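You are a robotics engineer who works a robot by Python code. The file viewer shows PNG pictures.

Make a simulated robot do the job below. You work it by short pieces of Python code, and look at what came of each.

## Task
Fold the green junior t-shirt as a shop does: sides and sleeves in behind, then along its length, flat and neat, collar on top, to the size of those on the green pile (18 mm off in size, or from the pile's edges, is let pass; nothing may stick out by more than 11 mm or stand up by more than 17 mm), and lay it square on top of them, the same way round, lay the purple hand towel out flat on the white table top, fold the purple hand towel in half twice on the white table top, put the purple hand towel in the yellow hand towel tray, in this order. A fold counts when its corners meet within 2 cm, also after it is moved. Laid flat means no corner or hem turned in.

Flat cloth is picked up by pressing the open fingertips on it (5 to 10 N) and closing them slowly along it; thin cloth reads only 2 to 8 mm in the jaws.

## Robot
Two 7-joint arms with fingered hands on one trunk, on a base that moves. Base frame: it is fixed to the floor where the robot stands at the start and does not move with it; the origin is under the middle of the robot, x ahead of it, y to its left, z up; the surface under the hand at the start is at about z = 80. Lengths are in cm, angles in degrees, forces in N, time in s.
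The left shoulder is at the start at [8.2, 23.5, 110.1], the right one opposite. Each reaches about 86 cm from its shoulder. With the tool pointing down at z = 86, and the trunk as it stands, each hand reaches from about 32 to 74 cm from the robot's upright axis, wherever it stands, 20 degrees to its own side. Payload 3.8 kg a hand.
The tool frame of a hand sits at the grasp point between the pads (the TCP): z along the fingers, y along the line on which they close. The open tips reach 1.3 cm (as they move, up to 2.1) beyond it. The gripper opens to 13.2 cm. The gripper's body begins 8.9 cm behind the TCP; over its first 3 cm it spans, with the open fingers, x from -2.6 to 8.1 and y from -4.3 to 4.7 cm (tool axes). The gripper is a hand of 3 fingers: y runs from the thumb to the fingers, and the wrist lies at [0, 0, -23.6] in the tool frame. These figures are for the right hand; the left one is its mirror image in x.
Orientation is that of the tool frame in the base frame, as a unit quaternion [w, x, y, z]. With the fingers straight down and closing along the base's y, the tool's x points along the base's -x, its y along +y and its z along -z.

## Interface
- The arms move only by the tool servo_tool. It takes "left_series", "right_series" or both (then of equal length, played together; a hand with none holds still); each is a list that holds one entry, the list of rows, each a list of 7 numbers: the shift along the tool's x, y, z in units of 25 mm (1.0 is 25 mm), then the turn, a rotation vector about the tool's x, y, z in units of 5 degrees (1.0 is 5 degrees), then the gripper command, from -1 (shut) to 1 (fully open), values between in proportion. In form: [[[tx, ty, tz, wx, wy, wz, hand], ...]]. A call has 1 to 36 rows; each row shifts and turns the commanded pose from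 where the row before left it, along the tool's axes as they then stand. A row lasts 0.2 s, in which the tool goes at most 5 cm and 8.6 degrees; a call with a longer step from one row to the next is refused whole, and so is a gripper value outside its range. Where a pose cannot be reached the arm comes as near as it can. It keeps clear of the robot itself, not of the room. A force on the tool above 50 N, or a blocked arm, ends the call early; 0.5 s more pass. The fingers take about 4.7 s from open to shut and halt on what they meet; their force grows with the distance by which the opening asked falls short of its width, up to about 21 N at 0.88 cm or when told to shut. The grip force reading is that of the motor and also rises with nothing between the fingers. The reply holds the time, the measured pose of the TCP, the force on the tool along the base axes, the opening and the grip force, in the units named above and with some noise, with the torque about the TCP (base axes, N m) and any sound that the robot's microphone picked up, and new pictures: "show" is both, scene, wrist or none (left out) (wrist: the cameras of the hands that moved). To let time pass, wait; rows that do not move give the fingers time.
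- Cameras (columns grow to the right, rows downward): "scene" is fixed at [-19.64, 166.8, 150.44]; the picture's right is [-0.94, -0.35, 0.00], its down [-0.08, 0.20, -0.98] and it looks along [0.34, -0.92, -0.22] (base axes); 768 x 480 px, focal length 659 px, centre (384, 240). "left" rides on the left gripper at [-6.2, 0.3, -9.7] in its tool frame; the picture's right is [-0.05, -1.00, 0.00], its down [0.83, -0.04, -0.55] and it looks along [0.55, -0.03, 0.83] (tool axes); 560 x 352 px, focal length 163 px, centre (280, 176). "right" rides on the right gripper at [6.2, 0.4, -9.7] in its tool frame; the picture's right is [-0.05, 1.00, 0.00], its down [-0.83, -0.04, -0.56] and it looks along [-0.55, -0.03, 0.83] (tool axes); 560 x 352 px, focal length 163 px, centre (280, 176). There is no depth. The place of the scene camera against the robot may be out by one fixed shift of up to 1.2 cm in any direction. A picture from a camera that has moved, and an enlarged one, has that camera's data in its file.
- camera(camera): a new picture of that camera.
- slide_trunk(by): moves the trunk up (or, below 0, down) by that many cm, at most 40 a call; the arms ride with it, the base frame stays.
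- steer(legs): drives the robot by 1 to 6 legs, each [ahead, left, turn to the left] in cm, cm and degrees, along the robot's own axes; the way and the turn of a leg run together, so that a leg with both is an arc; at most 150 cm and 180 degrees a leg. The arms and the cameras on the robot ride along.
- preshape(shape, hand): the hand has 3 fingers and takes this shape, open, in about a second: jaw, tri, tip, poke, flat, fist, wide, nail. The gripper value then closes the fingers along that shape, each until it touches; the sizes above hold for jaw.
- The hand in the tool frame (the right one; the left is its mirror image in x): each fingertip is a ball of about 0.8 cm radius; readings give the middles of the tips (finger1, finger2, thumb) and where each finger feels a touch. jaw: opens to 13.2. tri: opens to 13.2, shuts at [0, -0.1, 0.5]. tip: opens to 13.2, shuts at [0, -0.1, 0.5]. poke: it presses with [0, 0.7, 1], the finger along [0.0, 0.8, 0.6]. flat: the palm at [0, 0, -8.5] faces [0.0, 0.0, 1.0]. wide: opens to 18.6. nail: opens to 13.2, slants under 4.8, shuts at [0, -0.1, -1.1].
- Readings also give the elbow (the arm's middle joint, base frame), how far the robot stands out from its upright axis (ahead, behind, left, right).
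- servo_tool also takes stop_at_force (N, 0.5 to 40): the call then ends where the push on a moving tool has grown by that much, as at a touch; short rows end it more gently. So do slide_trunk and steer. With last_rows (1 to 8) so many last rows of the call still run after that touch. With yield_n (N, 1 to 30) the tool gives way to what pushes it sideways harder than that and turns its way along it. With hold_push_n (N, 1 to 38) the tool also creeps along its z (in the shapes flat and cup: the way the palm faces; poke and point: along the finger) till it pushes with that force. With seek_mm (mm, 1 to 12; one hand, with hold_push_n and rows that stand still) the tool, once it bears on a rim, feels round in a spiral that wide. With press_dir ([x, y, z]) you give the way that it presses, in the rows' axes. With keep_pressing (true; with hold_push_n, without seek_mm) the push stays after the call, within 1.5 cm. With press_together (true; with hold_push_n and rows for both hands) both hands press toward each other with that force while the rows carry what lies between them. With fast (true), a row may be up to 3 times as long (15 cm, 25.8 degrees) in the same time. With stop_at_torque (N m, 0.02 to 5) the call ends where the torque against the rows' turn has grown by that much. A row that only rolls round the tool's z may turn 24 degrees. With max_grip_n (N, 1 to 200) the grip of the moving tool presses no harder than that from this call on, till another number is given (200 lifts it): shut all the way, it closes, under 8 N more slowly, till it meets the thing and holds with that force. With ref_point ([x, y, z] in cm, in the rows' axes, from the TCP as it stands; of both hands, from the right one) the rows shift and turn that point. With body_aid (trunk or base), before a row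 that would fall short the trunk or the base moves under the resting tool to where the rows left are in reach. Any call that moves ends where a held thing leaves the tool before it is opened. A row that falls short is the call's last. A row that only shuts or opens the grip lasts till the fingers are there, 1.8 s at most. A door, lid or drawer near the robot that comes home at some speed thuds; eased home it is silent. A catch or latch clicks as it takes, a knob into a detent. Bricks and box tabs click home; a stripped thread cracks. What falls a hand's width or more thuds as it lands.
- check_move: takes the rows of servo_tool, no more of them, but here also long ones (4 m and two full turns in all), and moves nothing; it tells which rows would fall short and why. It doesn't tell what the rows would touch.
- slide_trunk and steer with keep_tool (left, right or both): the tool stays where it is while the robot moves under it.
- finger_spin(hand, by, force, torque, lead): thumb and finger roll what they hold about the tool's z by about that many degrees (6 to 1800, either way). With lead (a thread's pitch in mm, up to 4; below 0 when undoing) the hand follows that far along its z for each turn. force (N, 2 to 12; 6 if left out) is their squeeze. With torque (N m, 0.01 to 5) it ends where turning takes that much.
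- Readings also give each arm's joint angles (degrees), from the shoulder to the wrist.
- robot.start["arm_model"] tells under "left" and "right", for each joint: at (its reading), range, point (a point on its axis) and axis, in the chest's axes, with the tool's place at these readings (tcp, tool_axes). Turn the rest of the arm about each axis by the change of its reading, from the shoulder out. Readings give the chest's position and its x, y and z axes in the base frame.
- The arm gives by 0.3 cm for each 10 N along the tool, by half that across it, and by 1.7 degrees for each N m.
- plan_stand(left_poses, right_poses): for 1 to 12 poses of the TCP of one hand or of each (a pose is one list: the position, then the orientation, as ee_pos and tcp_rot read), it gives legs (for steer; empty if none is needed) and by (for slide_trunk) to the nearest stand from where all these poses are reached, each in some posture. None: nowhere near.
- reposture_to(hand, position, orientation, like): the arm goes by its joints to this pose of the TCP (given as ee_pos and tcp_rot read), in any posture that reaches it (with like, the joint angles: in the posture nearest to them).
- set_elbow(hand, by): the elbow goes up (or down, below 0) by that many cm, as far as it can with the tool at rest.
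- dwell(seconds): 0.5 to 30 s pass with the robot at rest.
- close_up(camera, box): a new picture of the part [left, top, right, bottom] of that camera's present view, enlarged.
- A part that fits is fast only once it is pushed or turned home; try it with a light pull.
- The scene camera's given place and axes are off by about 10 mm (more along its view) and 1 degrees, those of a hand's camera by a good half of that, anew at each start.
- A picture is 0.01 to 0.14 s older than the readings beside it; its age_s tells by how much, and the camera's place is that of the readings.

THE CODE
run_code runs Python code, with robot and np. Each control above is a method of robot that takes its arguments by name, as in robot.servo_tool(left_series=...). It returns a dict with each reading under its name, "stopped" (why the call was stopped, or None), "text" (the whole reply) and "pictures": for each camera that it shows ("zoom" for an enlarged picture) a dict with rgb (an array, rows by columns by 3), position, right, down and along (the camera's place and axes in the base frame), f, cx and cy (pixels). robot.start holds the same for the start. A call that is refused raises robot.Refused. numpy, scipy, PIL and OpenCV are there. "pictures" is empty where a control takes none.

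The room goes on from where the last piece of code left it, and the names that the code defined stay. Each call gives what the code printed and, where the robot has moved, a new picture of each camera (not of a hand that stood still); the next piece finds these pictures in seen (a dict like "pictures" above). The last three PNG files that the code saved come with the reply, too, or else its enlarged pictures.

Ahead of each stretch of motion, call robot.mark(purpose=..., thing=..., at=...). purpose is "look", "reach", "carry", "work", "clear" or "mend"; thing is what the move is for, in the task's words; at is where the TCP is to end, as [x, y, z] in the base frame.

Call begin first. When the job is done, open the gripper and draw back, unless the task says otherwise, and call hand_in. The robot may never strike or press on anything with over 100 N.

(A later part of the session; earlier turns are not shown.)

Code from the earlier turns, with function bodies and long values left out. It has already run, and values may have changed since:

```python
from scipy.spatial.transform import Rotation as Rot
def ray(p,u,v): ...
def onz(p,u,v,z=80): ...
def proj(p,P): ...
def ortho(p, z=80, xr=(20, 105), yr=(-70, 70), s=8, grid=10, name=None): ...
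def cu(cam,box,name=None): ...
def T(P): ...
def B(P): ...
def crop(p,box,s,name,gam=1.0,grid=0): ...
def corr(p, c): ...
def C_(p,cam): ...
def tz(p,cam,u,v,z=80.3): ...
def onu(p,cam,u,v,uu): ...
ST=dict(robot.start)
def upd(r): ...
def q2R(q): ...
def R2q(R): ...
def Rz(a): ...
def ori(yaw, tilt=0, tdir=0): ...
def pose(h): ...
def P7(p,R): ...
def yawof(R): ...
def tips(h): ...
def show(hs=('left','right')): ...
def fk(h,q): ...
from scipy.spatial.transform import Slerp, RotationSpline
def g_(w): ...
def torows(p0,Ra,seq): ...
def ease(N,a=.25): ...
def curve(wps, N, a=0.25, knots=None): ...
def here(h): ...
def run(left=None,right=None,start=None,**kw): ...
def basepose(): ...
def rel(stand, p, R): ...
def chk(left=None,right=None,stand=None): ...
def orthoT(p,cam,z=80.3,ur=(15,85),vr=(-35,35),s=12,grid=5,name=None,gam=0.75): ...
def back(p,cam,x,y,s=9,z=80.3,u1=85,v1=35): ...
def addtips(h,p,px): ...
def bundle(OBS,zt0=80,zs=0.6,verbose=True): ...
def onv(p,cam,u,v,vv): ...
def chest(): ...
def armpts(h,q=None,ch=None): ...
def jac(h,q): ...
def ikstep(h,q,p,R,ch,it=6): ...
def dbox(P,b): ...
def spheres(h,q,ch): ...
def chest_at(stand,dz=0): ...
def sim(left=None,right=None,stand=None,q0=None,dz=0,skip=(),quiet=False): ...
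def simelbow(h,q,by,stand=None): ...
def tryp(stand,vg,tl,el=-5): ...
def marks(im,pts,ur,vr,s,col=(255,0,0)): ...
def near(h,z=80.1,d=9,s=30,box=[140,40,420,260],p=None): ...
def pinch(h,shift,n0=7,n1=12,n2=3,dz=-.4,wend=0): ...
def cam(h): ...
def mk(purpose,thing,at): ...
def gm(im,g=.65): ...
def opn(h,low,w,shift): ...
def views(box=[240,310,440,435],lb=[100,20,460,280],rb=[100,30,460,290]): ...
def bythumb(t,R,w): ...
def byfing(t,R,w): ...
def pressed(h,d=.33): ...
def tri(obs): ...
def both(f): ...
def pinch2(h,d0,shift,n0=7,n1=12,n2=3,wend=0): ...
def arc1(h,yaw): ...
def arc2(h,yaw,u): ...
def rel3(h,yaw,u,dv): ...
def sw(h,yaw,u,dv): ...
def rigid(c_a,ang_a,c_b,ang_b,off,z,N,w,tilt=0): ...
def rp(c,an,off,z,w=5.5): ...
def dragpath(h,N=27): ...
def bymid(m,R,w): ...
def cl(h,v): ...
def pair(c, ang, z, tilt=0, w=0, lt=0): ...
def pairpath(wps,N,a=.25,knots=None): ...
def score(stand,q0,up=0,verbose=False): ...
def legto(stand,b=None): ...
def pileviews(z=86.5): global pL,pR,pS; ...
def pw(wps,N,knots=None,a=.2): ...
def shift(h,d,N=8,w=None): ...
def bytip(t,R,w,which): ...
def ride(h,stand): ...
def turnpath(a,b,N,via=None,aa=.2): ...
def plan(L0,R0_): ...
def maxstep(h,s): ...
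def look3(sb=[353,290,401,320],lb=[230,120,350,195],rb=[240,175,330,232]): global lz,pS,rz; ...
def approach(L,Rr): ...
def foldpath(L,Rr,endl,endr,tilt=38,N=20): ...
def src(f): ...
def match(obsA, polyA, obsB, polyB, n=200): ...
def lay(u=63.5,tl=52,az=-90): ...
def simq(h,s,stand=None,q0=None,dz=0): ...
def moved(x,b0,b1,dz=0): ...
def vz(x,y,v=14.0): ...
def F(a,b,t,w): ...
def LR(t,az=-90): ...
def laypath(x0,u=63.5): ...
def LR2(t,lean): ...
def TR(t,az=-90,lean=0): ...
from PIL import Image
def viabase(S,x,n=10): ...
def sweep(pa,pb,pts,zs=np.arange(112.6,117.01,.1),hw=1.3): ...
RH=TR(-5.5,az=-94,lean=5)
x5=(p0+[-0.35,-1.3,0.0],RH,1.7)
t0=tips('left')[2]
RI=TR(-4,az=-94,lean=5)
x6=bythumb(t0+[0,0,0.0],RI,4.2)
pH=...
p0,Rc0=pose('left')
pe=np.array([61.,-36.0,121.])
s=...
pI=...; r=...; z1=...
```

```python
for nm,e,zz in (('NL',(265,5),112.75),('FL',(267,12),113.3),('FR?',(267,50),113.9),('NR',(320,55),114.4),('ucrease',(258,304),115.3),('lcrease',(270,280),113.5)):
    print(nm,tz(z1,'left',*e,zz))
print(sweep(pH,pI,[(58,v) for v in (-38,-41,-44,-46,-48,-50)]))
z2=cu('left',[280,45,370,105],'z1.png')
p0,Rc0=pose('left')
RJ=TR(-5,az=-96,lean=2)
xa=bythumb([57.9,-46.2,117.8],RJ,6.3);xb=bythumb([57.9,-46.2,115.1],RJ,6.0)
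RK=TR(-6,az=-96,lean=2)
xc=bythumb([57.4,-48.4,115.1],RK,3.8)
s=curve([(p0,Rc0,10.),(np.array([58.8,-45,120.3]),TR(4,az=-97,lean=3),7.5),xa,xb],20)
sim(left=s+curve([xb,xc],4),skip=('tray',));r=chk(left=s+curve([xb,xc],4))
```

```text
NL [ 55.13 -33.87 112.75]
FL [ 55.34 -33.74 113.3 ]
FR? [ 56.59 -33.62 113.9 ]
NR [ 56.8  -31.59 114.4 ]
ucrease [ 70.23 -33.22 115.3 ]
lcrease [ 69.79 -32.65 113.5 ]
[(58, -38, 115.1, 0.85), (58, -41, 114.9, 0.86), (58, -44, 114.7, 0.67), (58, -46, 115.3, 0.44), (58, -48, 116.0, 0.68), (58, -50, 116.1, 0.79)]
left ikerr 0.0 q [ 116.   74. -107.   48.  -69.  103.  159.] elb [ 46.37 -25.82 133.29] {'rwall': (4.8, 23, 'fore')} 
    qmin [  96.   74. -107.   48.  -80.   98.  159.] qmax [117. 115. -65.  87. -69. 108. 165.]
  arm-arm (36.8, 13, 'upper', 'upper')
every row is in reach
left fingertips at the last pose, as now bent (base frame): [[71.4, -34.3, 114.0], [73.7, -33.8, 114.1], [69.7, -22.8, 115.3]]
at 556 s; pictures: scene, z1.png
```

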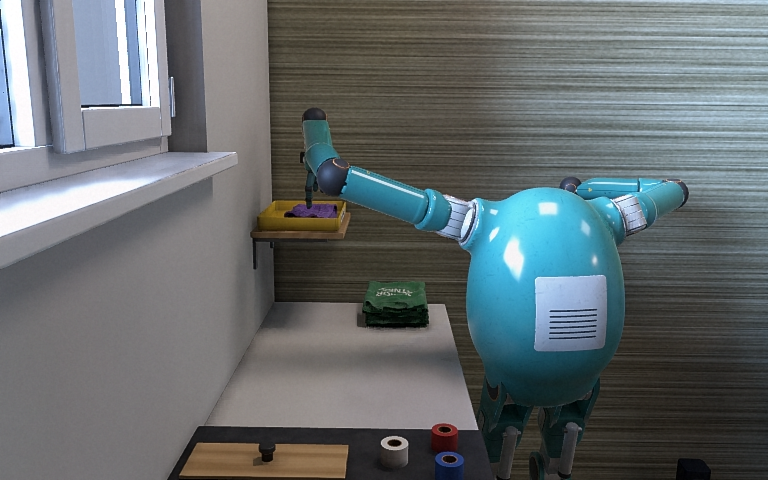

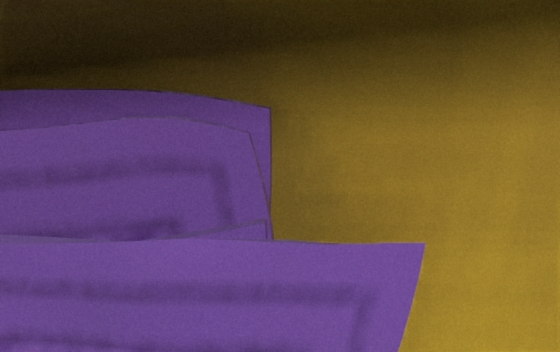

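```python
p0,Rc0=pose('left')
RJ=TR(-5,az=-96,lean=2)
xa=bythumb([57.9,-45.7,117.9],RJ,6.7);xb=bythumb([57.9,-45.7,115.05],RJ,6.7)
s=curve([(p0,Rc0,6.7),(np.array([58.7,-45.5,120.3]),TR(3,az=-97,lean=3),6.7),xa,xb],19)+[xb]*2
s=[(p_,R_,max(6.7,10-0.55*(i+1))) for i,(p_,R_,w_) in enumerate(s)]
r=chk(left=s)
if 'every row' in r['text']:
    mk('reach','purple hand towel: top layer at the open edge',xb[0])
    r=run(left=s[:15]);r=run(left=s[15:],stop_at_force=1.5);show();print(tips('left'),ST.get('left_mean force'))
    pJ=cam('left')
    orthoT(pJ,'left',z=114.5,ur=(51,78),vr=(-60,-25),s=26,grid=2,name='o1.png',gam=0.6)
    Image.fromarray(pJ['rgb']).resize((1120,704),Image.LANCZOS).save('l.png')
```

```text
every row is in reach
left fingertips at the last pose, as now bent (base frame): [[71.3, -33.0, 113.9], [73.6, -32.5, 114.1], [69.6, -21.5, 115.1]]
left err [ 0.02 -0.01 -0.03] ang 0.4
left err [-0.02  0.02  0.03] ang 0.4
t 560.7 stopped None base [ -1.77 -10.02] -81.4 chest [ -2.06  -8.58 118.25]
left [ 57.44 -49.87 115.1 ] yaw 174.0 z [ 0.04  0.09 -0.99] w 6.69 gf 0.1 F [-0.14 -0.38  0.8 ] 
   J [105.2, 78.4, -83.5, 53.7, -80.9, 109.1, 162.7] elb [ 48.53 -24.25 130.6 ] tips [[-1.19, 4.2, 0.53], [1.22, 4.17, 0.44], [0.0, -4.26, 0.44]]
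right [-20.31 -49.72  99.01] yaw 8.7 z [ 0.  0. -1.] w 2.82 gf 0.0 F [-0.48 -0.15 -0.2 ] 
   J [78.1, 77.4, -61.5, 124.8, -83.5, 89.7, 65.2] elb [-48.07 -38.81 122.51] tips [[1.21, 2.25, 0.59], [-1.23, 2.19, 0.52], [0.03, -2.42, 0.3]]
[[ 55.84 -53.85 114.13]
 [ 58.23 -54.09 114.3 ]
 [ 57.9  -45.61 115.07]] [-0.03, -0.38, 0.82]
at 561 s; pictures: scene, left, o1.png, l.png
```

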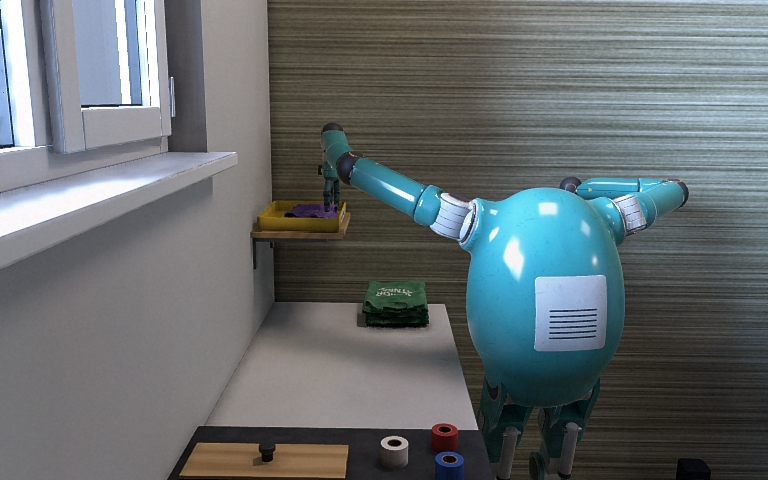

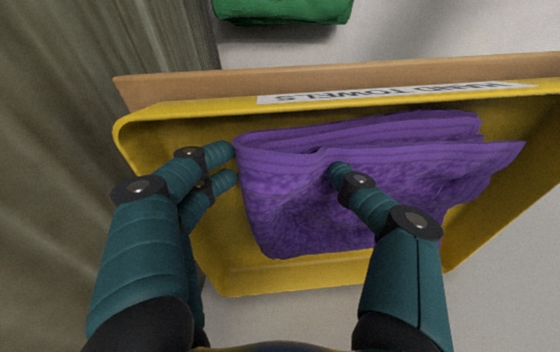

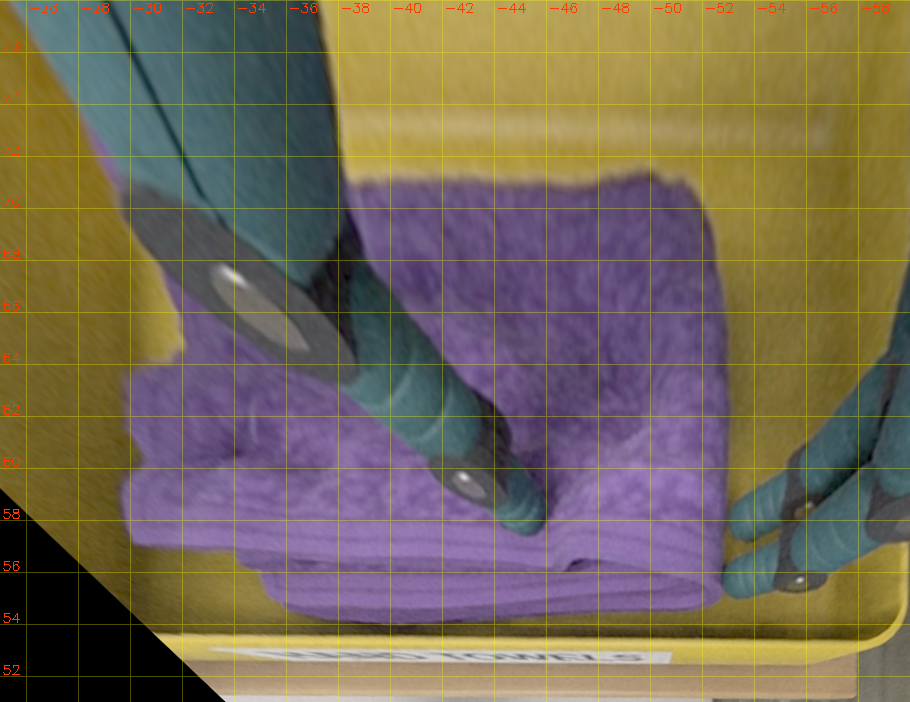

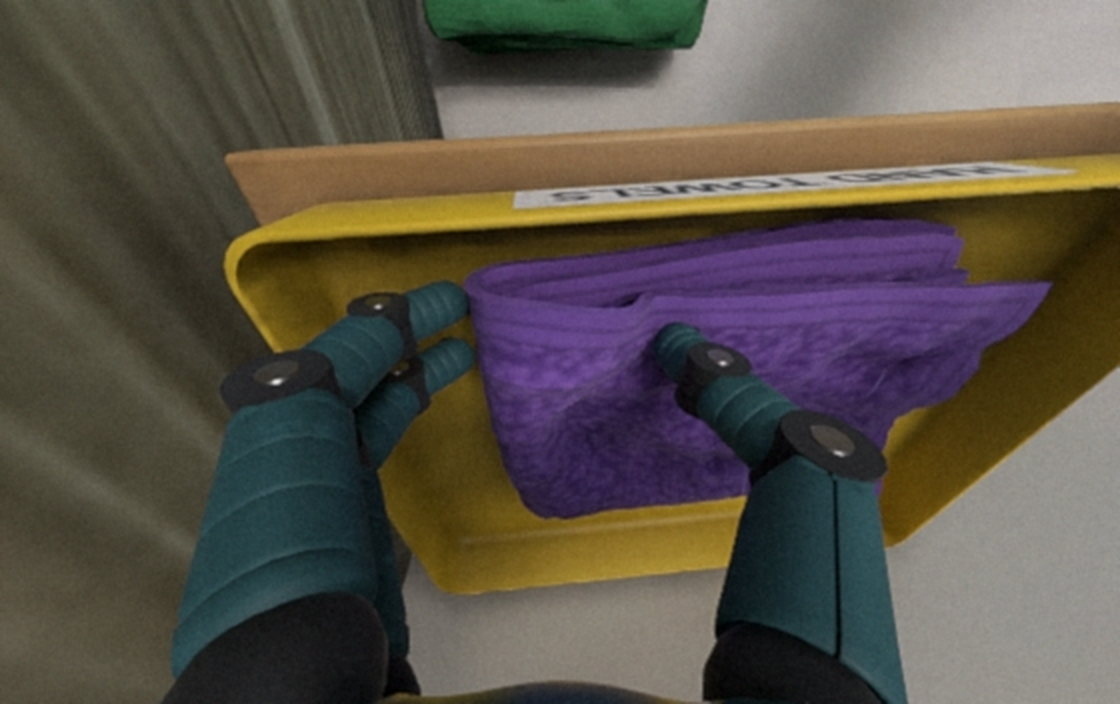

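```python
zJ=cu('left',[450,100,540,160],'z2.png')
p0,Rc0=pose('left')
RK=TR(-6,az=-96,lean=2)
xc=bythumb([57.5,-47.85,115.2],RK,4.3)
s=curve([(p0,Rc0,6.7),xc],6,a=.01)+[xc]*2
print([round(x[2],2) for x in s],xc[0]-p0)
mk('mend','purple hand towel: top layer at the open edge',xc[0])
r=run(left=s,stop_at_force=3);show();print(tips('left'),ST.get('left_mean force'))
pK=cam('left')
zK=cu('left',[450,100,540,160],'z1.png')
Image.fromarray(pK['rgb']).resize((1120,704),Image.LANCZOS).save('l.png')
```

```text
[np.float64(6.3), np.float64(5.9), np.float64(5.5), np.float64(5.1), np.float64(4.7), np.float64(4.3), 4.3, 4.3] [-0.26 -0.99  0.17]
left err [-0.02 -0.01  0.01] ang 0.3
t 562.8 stopped None base [ -1.77 -10.02] -81.4 chest [ -2.06  -8.58 118.25]
left [ 57.16 -50.87 115.28] yaw 174.4 z [ 0.05  0.1  -0.99] w 3.39 gf 1.0 F [-0.29 -0.21  0.6 ] 
   J [105.7, 75.5, -83.9, 49.7, -81.8, 109.7, 161.8] elb [ 47.67 -25.72 130.69] tips [[-1.24, 2.43, 0.58], [1.16, 2.58, 0.48], [0.01, -2.37, 0.26]]
right [-20.3  -49.73  99.  ] yaw 8.7 z [ 0.  0. -1.] w 2.82 gf 0.0 F [-0.44 -0.05  0.3 ] 
   J [78.1, 77.3, -61.5, 124.8, -83.5, 89.7, 65.2] elb [-48.07 -38.81 122.51] tips [[1.21, 2.25, 0.59], [-1.23, 2.19, 0.52], [0.03, -2.42, 0.3]]
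[[ 55.72 -53.09 114.4 ]
 [ 58.08 -53.49 114.58]
 [ 57.41 -48.5  115.27]] [-0.18, -0.02, 0.59]
at 563 s; pictures: scene, left, z2.png, z1.png, l.png
```

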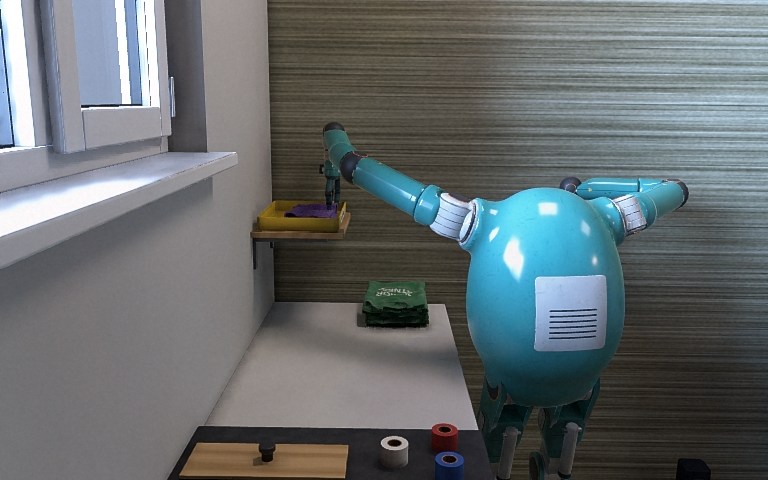

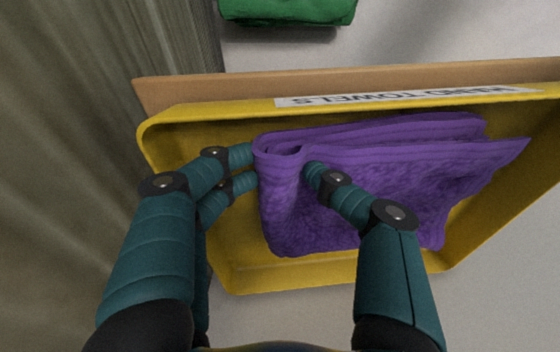

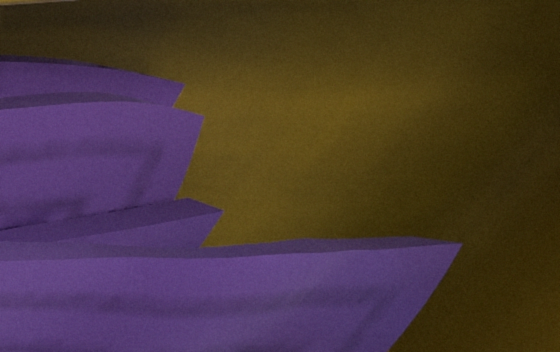

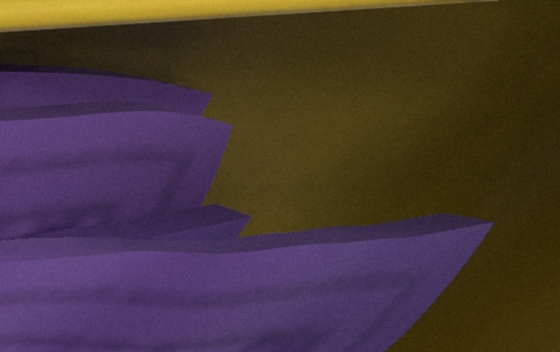

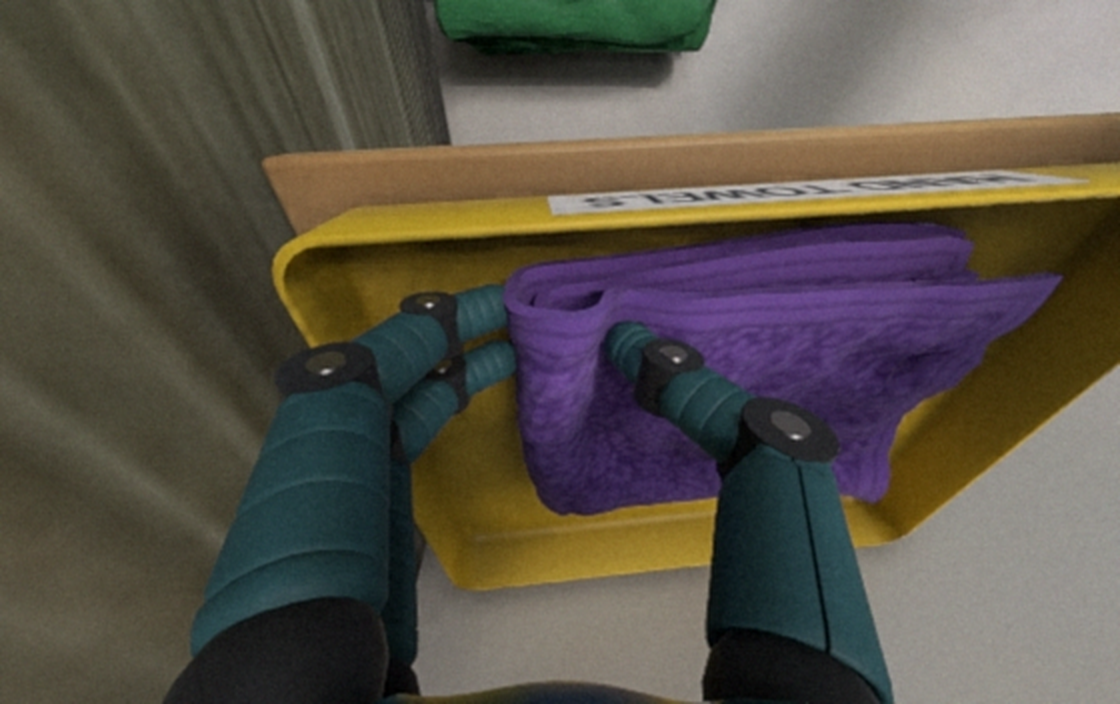

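```python
for nm,d,e,zz in (('NL',(184,84),(211,93),112.75),('FL',(205,117),(233,127),113.3),('FR',(223,210),(251,216),113.9),('NR',(462,243),(494,222),114.6),('NR',(462,243),(494,222),115.2)):
    print(nm,tz(zJ,'left',*d,zz),tz(zK,'left',*e,zz))
print(tri([('left',z2,425,243),('left',zJ,462,243)]))
print(tri([('left',z2,270,108),('left',zJ,184,84)]),tri([('left',z2,248,131),('left',zJ,205,117)]),tri([('left',z2,267,220),('left',zJ,223,210)]))
orthoT(pK,'left',z=114.8,ur=(51,78),vr=(-60,-25),s=26,grid=2,name='o1.png',gam=0.6)
orthoT(pJ,'left',z=114.8,ur=(51,78),vr=(-60,-25),s=26,grid=2,name='o2.png',gam=0.6)
z4=cu('scene',[255,185,350,230],'z3.png')
```

```text
NL [ 55.25 -33.46 112.75] [ 55.19 -33.47 112.75]
FL [ 55.52 -33.59 113.3 ] [ 55.49 -33.56 113.3 ]
FR [ 56.61 -33.23 113.9 ] [ 56.57 -33.17 113.9 ]
NR [ 57.03 -30.35 114.6 ] [ 56.59 -30.42 114.6 ]
NR [ 56.66 -31.53 115.2 ] [ 56.23 -31.65 115.2 ]
(array([ 56.64, -31.62, 115.25]), [0.02, 0.02])
(array([ 55.17, -33.8 , 112.99]), [0.02, 0.02]) (array([ 55.39, -34.05, 113.61]), [0.0, 0.0]) (array([ 56.44, -33.69, 114.19]), [0.01, 0.02])
at 563 s; pictures: o1.png, o2.png, z3.png
```

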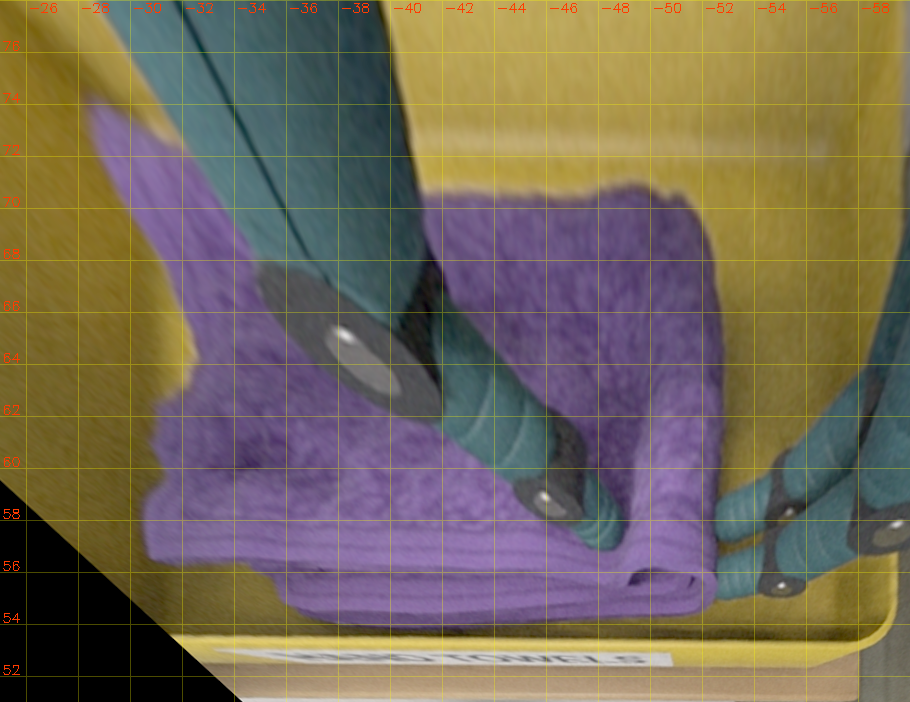

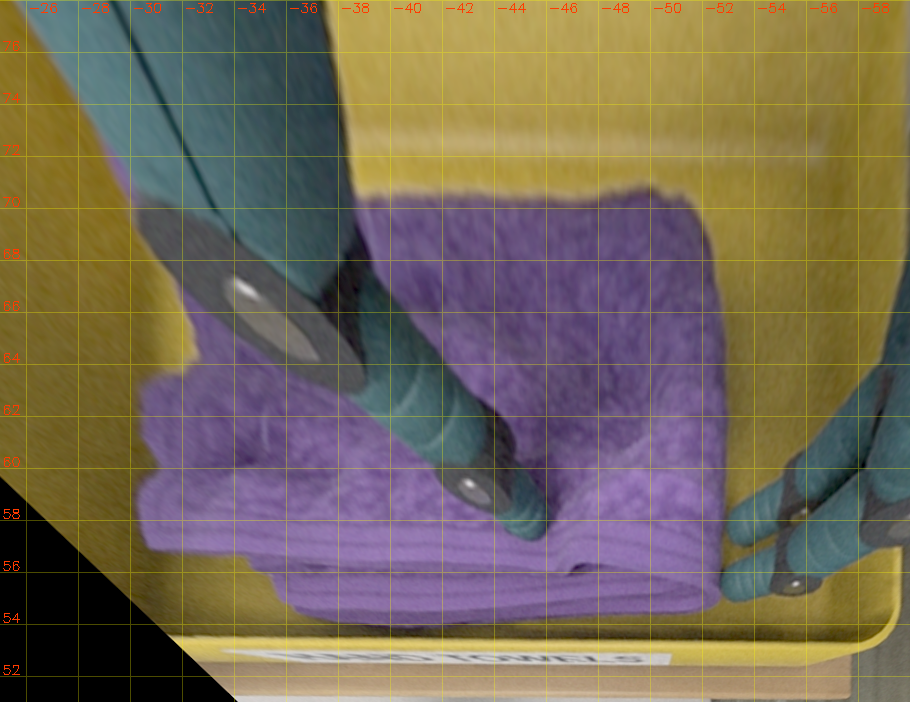

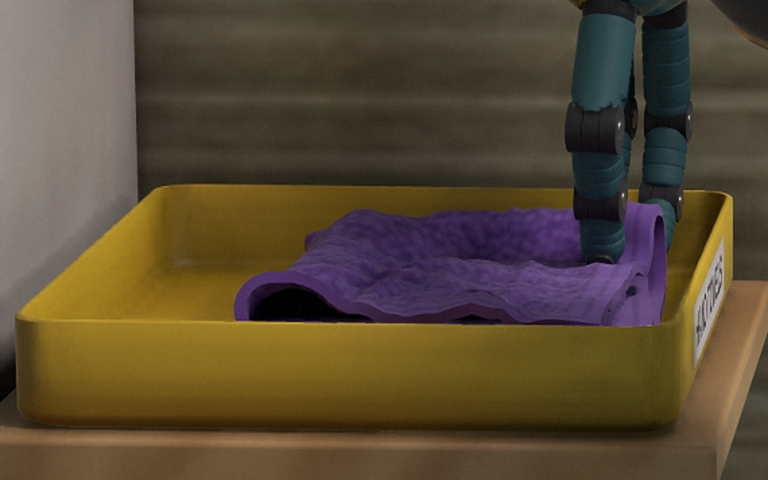

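```python
z5=cu('left',[220,115,350,200],'z1.png')
z6=cu('scene',[315,195,350,225],'z2.png')
```

```text
at 563 s; pictures: z1.png, z2.png
```

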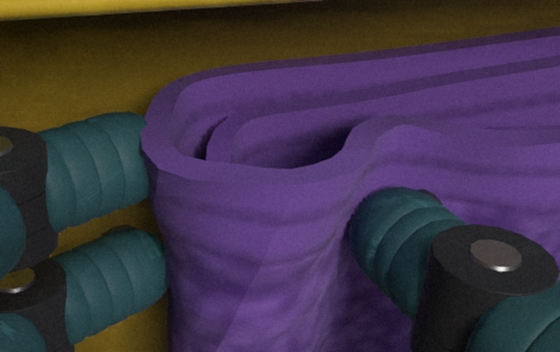

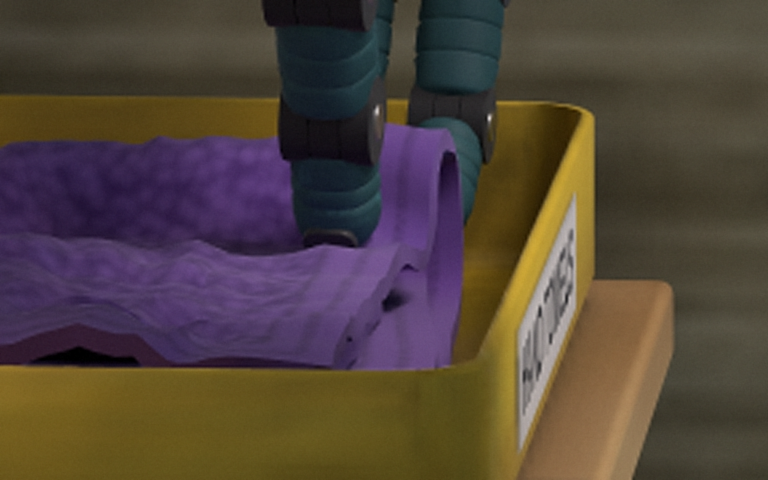

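```python
p0,Rc0=pose('left')
xd=(p0+[-0.1,-0.95,0.45],RK,1.2)
s=[(p0+(xd[0]-p0)*k,RK,w) for k,w in((.25,2.8),(.5,2.2),(.75,1.6),(1,1.0),(1,1.0),(1,1.0))]
mk('mend','purple hand towel: top layer at the open edge',xd[0])
r=run(left=s,stop_at_force=3,max_grip_n=8);show();print(tips('left'),ST.get('left_mean force'))
pL=cam('left')
zL=cu('left',[460,100,550,160],'z1.png')
z5=cu('left',[220,115,350,200],'z2.png')
z4=cu('scene',[255,185,350,230],'z3.png')
```

```text
left err [-0.03 -0.01  0.  ] ang 0.3
t 564.5 stopped None base [ -1.77 -10.02] -81.4 chest [ -2.06  -8.58 118.25]
left [ 57.03 -51.83 115.73] yaw 174.4 z [ 0.05  0.1  -0.99] w 1.81 gf 7.3 F [0.07 0.19 0.6 ] 
   J [106.4, 72.7, -84.1, 45.2, -82.6, 110.3, 160.1] elb [ 46.79 -27.05 130.8 ] tips [[-1.21, 1.39, 0.39], [1.23, 1.44, 0.33], [-0.01, -1.45, 0.24]]
right [-20.3  -49.73  99.  ] yaw 8.7 z [ 0.  0. -1.] w 2.82 gf 0.0 F [-0.34  0.23 -0.3 ] 
   J [78.1, 77.3, -61.5, 124.8, -83.5, 89.7, 65.2] elb [-48.07 -38.81 122.51] tips [[1.21, 2.25, 0.59], [-1.23, 2.19, 0.52], [0.03, -2.42, 0.3]]
[[ 55.71 -53.05 115.15]
 [ 58.13 -53.35 115.3 ]
 [ 57.17 -50.37 115.64]] [0.02, 0.14, 0.49]
at 565 s; pictures: scene, left, z1.png, z2.png, z3.png
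```

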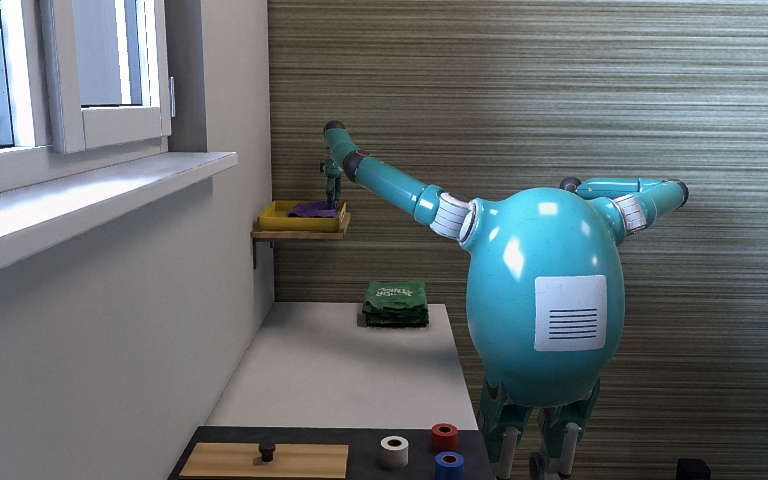

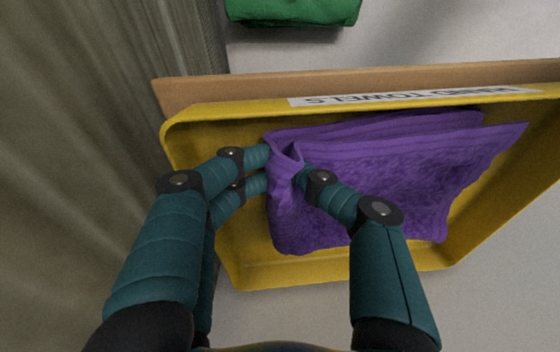

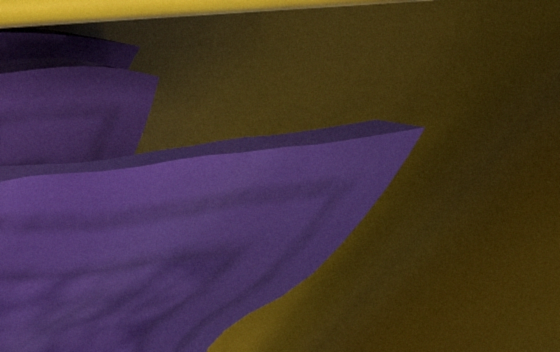

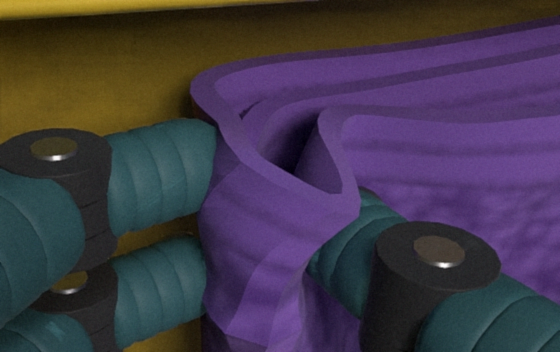

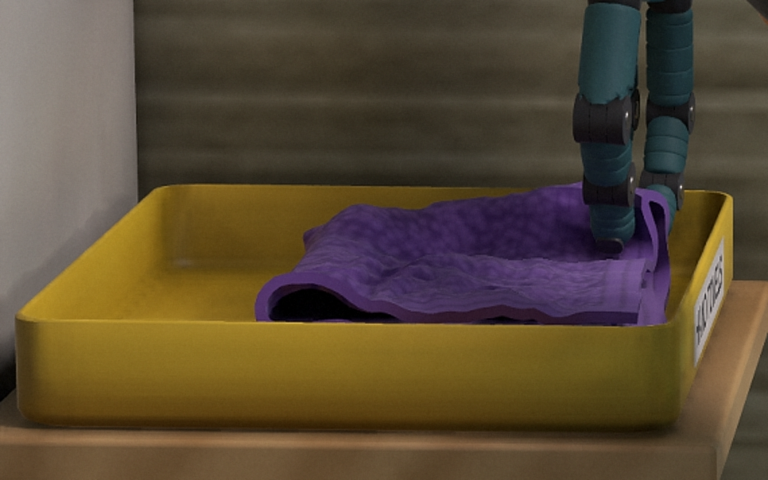

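```python
for nm,e,zz in (('NL',(139,47),112.95),('FL',(160,78),113.55)):
    print(nm,tz(zL,'left',*e,zz))
for zz in (114.6,115,115.3,115.6,116,116.4):
    P=tz(zL,'left',424,128,zz);print('NR',P,proj(C_(z4,'scene'),B(P))[0])
z6=cu('scene',[315,205,350,230],'z2.png')
print(proj(C_(z6,'scene'),B(np.array([[53.2,-40,115.75],[60,-26.6,115.75],[57.17,-50.37,115.64]])))[0])
for zz in (114.6,115,115.3,115.6,116,116.4):
    P=tz(zL,'left',424,128,zz);print('NR',P,proj(C_(z6,'scene'),B(P))[0])
orthoT(pL,'left',z=115.2,ur=(51,78),vr=(-60,-25),s=26,grid=2,name='o1.png',gam=0.6)
```

```text
NL [ 54.48 -34.77 112.95]
FL [ 54.72 -34.98 113.55]
NR [ 55.28 -32.04 114.6 ] [619.61 335.85]
NR [ 55.09 -32.79 115.  ] [626.23 321.51]
NR [ 54.95 -33.36 115.3 ] [631.16 310.82]
NR [ 54.81 -33.93 115.6 ] [636.07 300.19]
NR [ 54.62 -34.69 116.  ] [642.58 286.08]
NR [ 54.43 -35.45 116.4 ] [649.04 272.07]
[[509.83 136.26]
 [ 86.11 260.66]
 [349.52  51.02]]
NR [ 55.28 -32.04 114.6 ] [370.24 269.78]
NR [ 55.09 -32.79 115.  ] [383.34 241.41]
NR [ 54.95 -33.36 115.3 ] [393.1  220.25]
NR [ 54.81 -33.93 115.6 ] [402.82 199.19]
NR [ 54.62 -34.69 116.  ] [415.7  171.28]
NR [ 54.43 -35.45 116.4 ] [428.49 143.55]
at 565 s; pictures: z2.png, o1.png
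```

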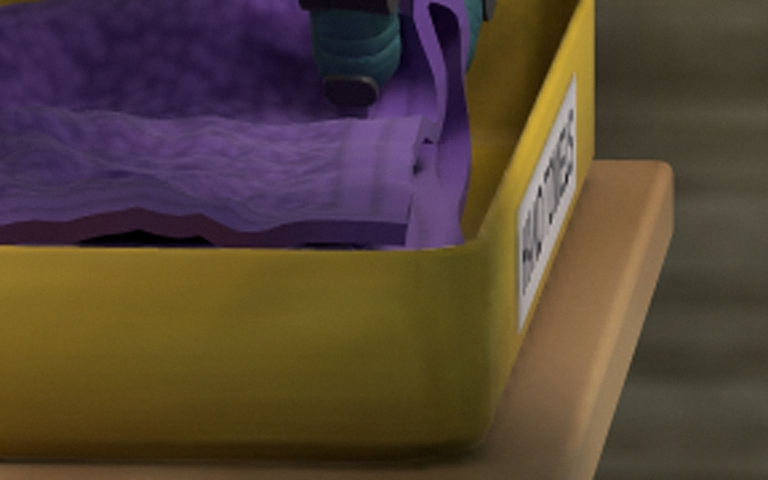

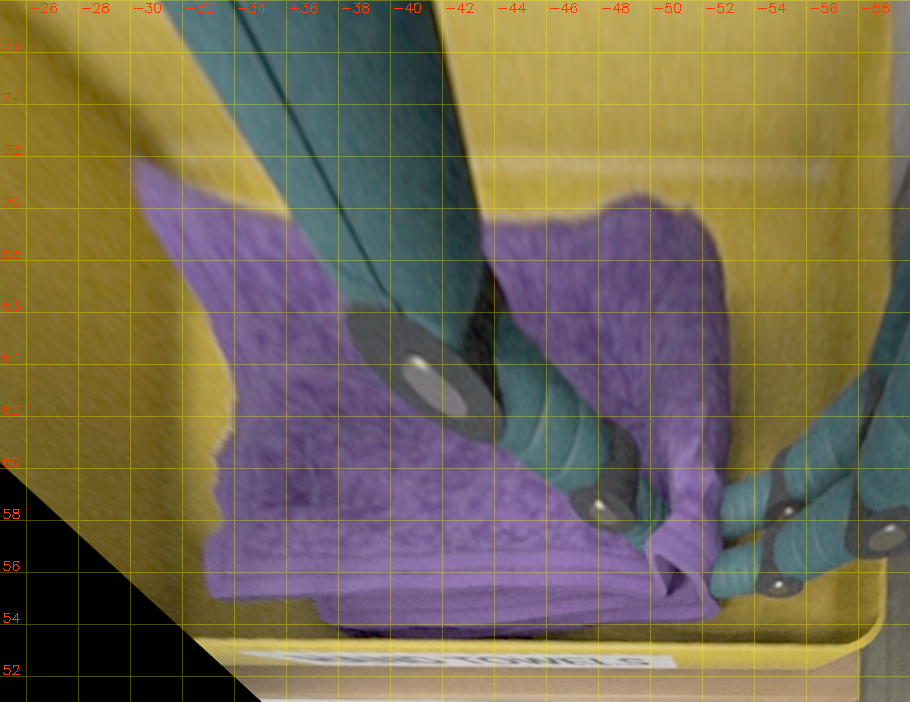

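```python
p0,Rc0=pose('left')
RL_=TR(-5,az=-96,lean=2)
xe=(p0+[0.1,-1.15,-0.45],RL_,1.0)
s=curve([(p0,Rc0,1.0),xe],6)
sim(left=s,skip=('tray',))
r=chk(left=s)
if 'every row' in r['text']:
    mk('mend','purple hand towel: top layer at the open edge',xe[0])
    r=run(left=s,stop_at_force=3);show();print(tips('left'))
    pM=cam('left')
    zM=cu('left',[460,100,550,160],'z1.png')
    z6=cu('scene',[315,205,350,230],'z2.png')
    z4=cu('scene',[255,185,350,230],'z3.png')
```

```text
left ikerr 0.0 q [ 113.   70. -102.   41.  -71.  104.  157.] elb [ 45.43 -27.84 132.32] {'rwall': (3.4, 5, 'fore')} 
    qmin [ 109.   70. -102.   41.  -79.  104.  157.] qmax [113.  73. -90.  45. -71. 109. 160.]
  arm-arm (36.9, 5, 'upper', 'upper')
every row is in reach
left fingertips at the last pose, as now bent (base frame): [[71.0, -31.8, 114.7], [73.3, -31.3, 114.8], [71.5, -28.8, 115.2]]
left err [0.03 0.06 0.05] ang 0.6
t 566.1 stopped None base [ -1.77 -10.02] -81.4 chest [ -2.07  -8.58 118.25]
left [ 57.16 -52.92 115.33] yaw 173.8 z [ 0.05  0.09 -0.99] w 1.28 gf 6.9 F [0.01 0.32 1.3 ] 
   J [106.1, 70.1, -84.2, 40.8, -83.2, 109.5, 157.7] elb [ 45.93 -28.19 130.48] tips [[-1.25, 1.36, 0.54], [1.21, 1.32, 0.51], [-0.04, -1.3, 0.23]]
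right [-20.31 -49.72  99.  ] yaw 8.7 z [ 0.  0. -1.] w 2.82 gf 0.1 F [-0.44 -0.05 -0.2 ] 
   J [78.1, 77.3, -61.5, 124.8, -83.5, 89.7, 65.2] elb [-48.07 -38.81 122.51] tips [[1.21, 2.25, 0.59], [-1.23, 2.19, 0.52], [0.03, -2.42, 0.3]]
[[ 55.79 -54.08 114.61]
 [ 58.24 -54.31 114.74]
 [ 57.27 -51.61 115.23]]
at 566 s; pictures: scene, left, z1.png, z2.png, z3.png
```

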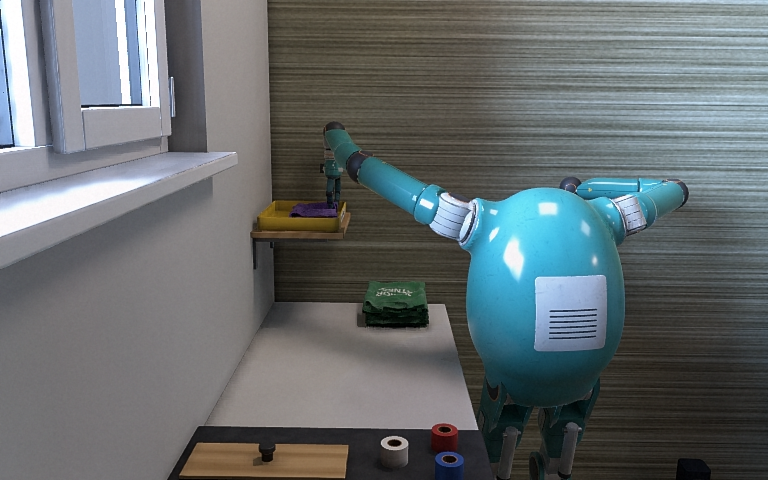

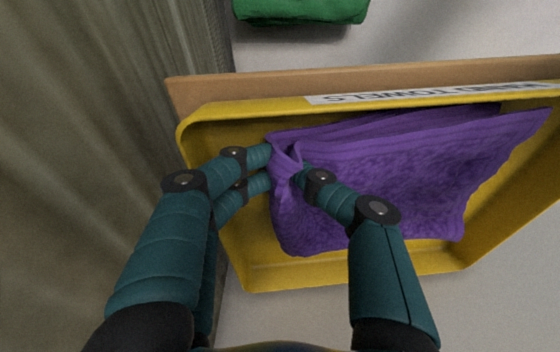

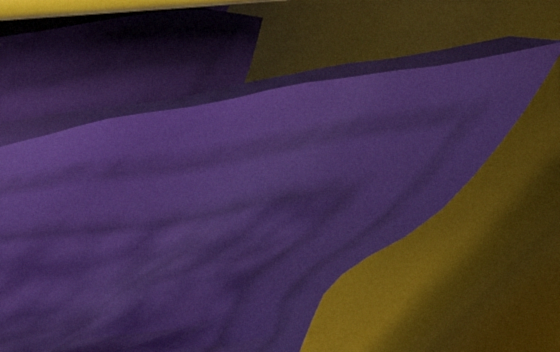

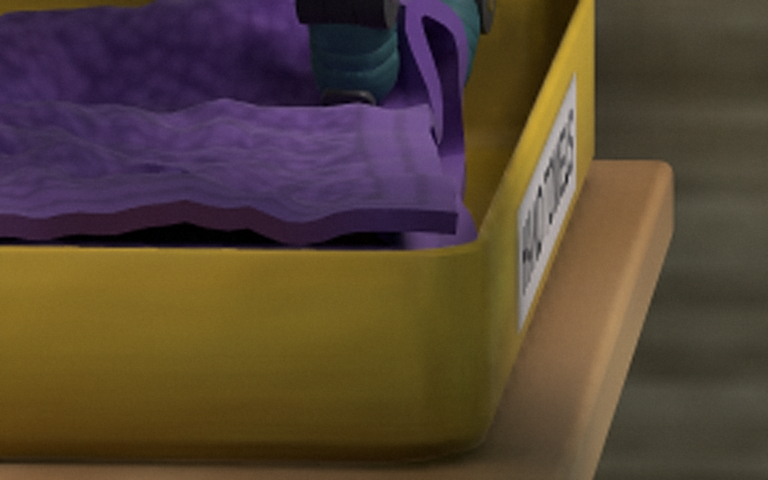

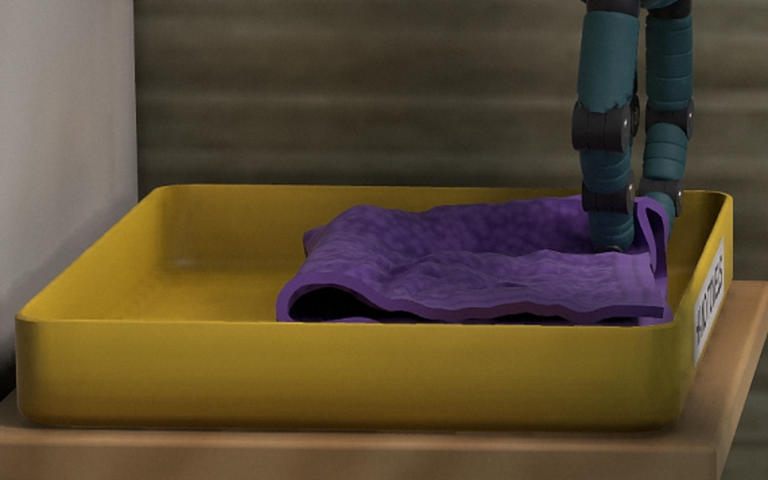

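```python
for nm,e,zz in (('NL',(230,6),112.95),('FL',(264,17),113.55),('FL',(264,17),114.)):
    print(nm,tz(zM,'left',*e,zz))
for zz in (115,115.3,115.6):
    P=tz(zM,'left',562,42,zz);print('NR',P,proj(C_(z6,'scene'),B(P))[0])
orthoT(pM,'left',z=115.2,ur=(51,78),vr=(-60,-25),s=26,grid=2,name='o1.png',gam=0.6)
zM2=cu('left',[380,85,560,200],'z1.png')
im=Image.open('z1.png');im.point(lambda x:int(255*(x/255)**.55)).resize((1120,704),Image.LANCZOS).save('z1.png')
```

```text
NL [ 54.09 -35.68 112.95]
FL [ 54.08 -35.97 113.55]
FL [ 53.93 -36.66 114.  ]
NR [ 54.16 -34.06 115.  ] [437.69 229.59]
NR [ 54.05 -34.64 115.3 ] [445.96 208.45]
NR [ 53.93 -35.23 115.6 ] [454.2  187.41]
at 566 s; pictures: o1.png, z1.png
```

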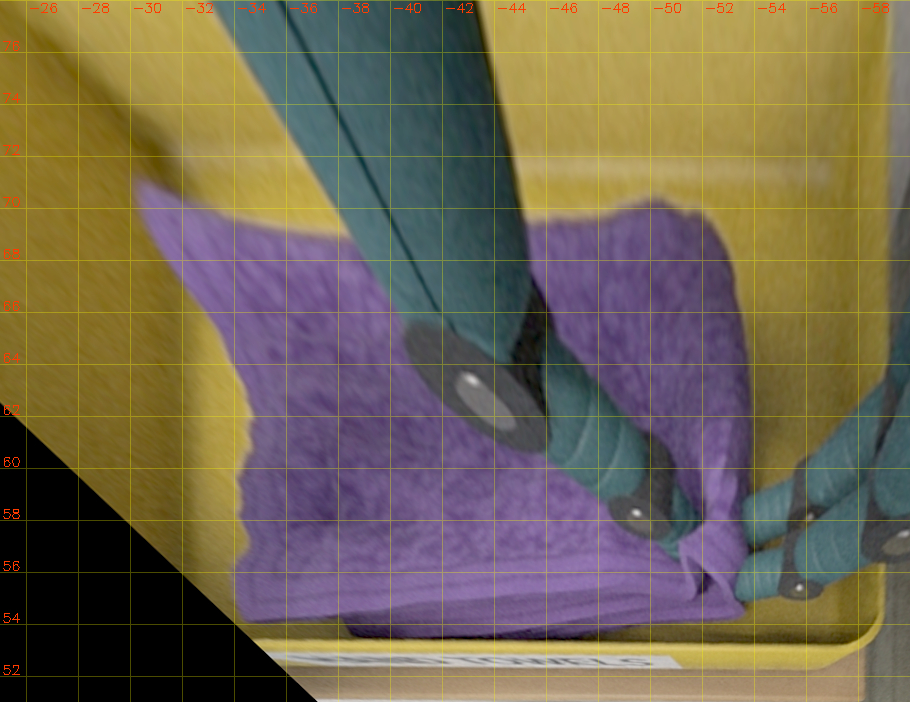

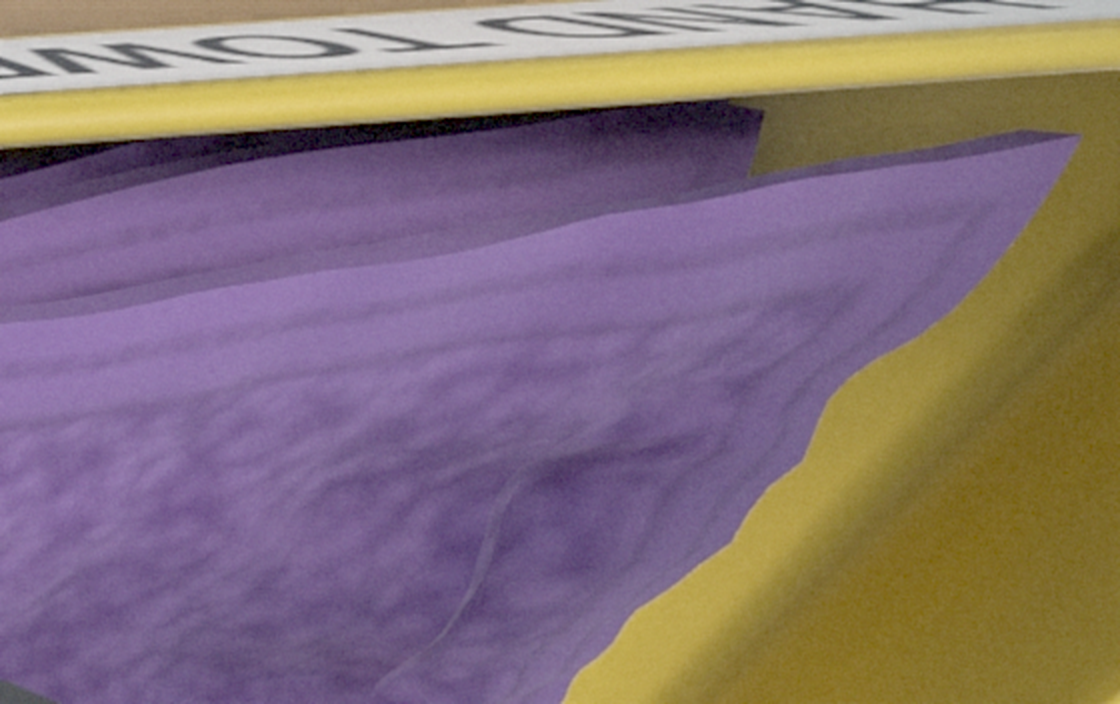

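```python
p0,Rc0=pose('left');t0=tips('left')[2]
RI=TR(-1,az=-96,lean=2)
x6=bythumb(t0+[0,0,0.15],RI,3.0)
s=[(p0+(x6[0]-p0)*k,Slerp([0,1],Rot.from_matrix([Rc0,RI]))(k).as_matrix(),w) for k,w in((.25,1.6),(.5,2.1),(.75,2.6),(1,3.0),(1,3.0),(1,3.0))]
pe=np.array([61.,-34.5,121.])
s2=curve([x6,(x6[0]+[0.2,0.3,3.2],TR(0,az=-96,lean=3),3.4),(np.array([59,-46,121.]),TR(8,az=-98,lean=4),7.),(pe,TR(18,az=-101,lean=4),10.)],17)
sim(left=s+s2,skip=('tray',))
r=chk(left=s+s2)
if 'every row' in r['text']:
    mk('clear','purple hand towel',pe)
    r=run(left=s,stop_at_force=4);print(tips('left'));pN=cam('left')
    Image.fromarray(pN['rgb']).resize((1120,704),Image.LANCZOS).save('l.png')
    if not r['stopped']:
        r=run(left=s2);show()
        pO=cam('left')
        orthoT(pO,'left',z=114,ur=(51,78),vr=(-58,-23),s=26,grid=2,name='o1.png',gam=0.6)
        z4=cu('scene',[255,185,350,230],'z3.png')
```

```text
left ikerr 0.0 q [128. 118. -94.  88. -75. 102. 157.] elb [ 52.42  -2.81 128.6 ] {'rwall': (3.4, 6, 'palm')} 
    qmin [108.  71. -98.  40. -80. 100. 157.] qmax [128. 118. -88.  88. -74. 108. 162.]
  arm-arm (36.8, 22, 'upper', 'upper')
every row is in reach
left fingertips at the last pose, as now bent (base frame): [[68.1, -13.1, 120.7], [70.5, -12.7, 120.9], [68.9, -10.4, 120.2]]
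left err [ 0.03  0.01 -0.06] ang 0.3
[[ 55.66 -55.73 115.18]
 [ 58.09 -55.98 115.25]
 [ 57.24 -51.78 115.41]]
left err [-0.05 -0.01  0.05] ang 0.3
t 571.5 stopped None base [ -1.77 -10.02] -81.4 chest [ -2.06  -8.59 118.24]
left [ 60.95 -34.51 121.05] yaw 167.8 z [ 0.   -0.3  -0.95] w 9.98 gf 0.0 F [-0.1  -0.28  0.4 ] 
   J [105.7, 118.4, -75.0, 87.3, -70.6, 98.9, 156.1] elb [ 51.9  -2.4 129.9] tips [[-1.24, 5.85, 0.66], [1.21, 5.69, 0.58], [0.02, -5.8, 0.52]]
right [-20.3  -49.73  98.99] yaw 8.7 z [ 0.  0. -1.] w 2.82 gf 0.0 F [-0.22 -0.03 -0.3 ] 
   J [78.1, 77.3, -61.5, 124.8, -83.5, 89.7, 65.2] elb [-48.07 -38.81 122.51] tips [[1.21, 2.25, 0.59], [-1.23, 2.19, 0.52], [0.03, -2.42, 0.3]]
at 572 s; pictures: scene, left, l.png, o1.png, z3.png
```

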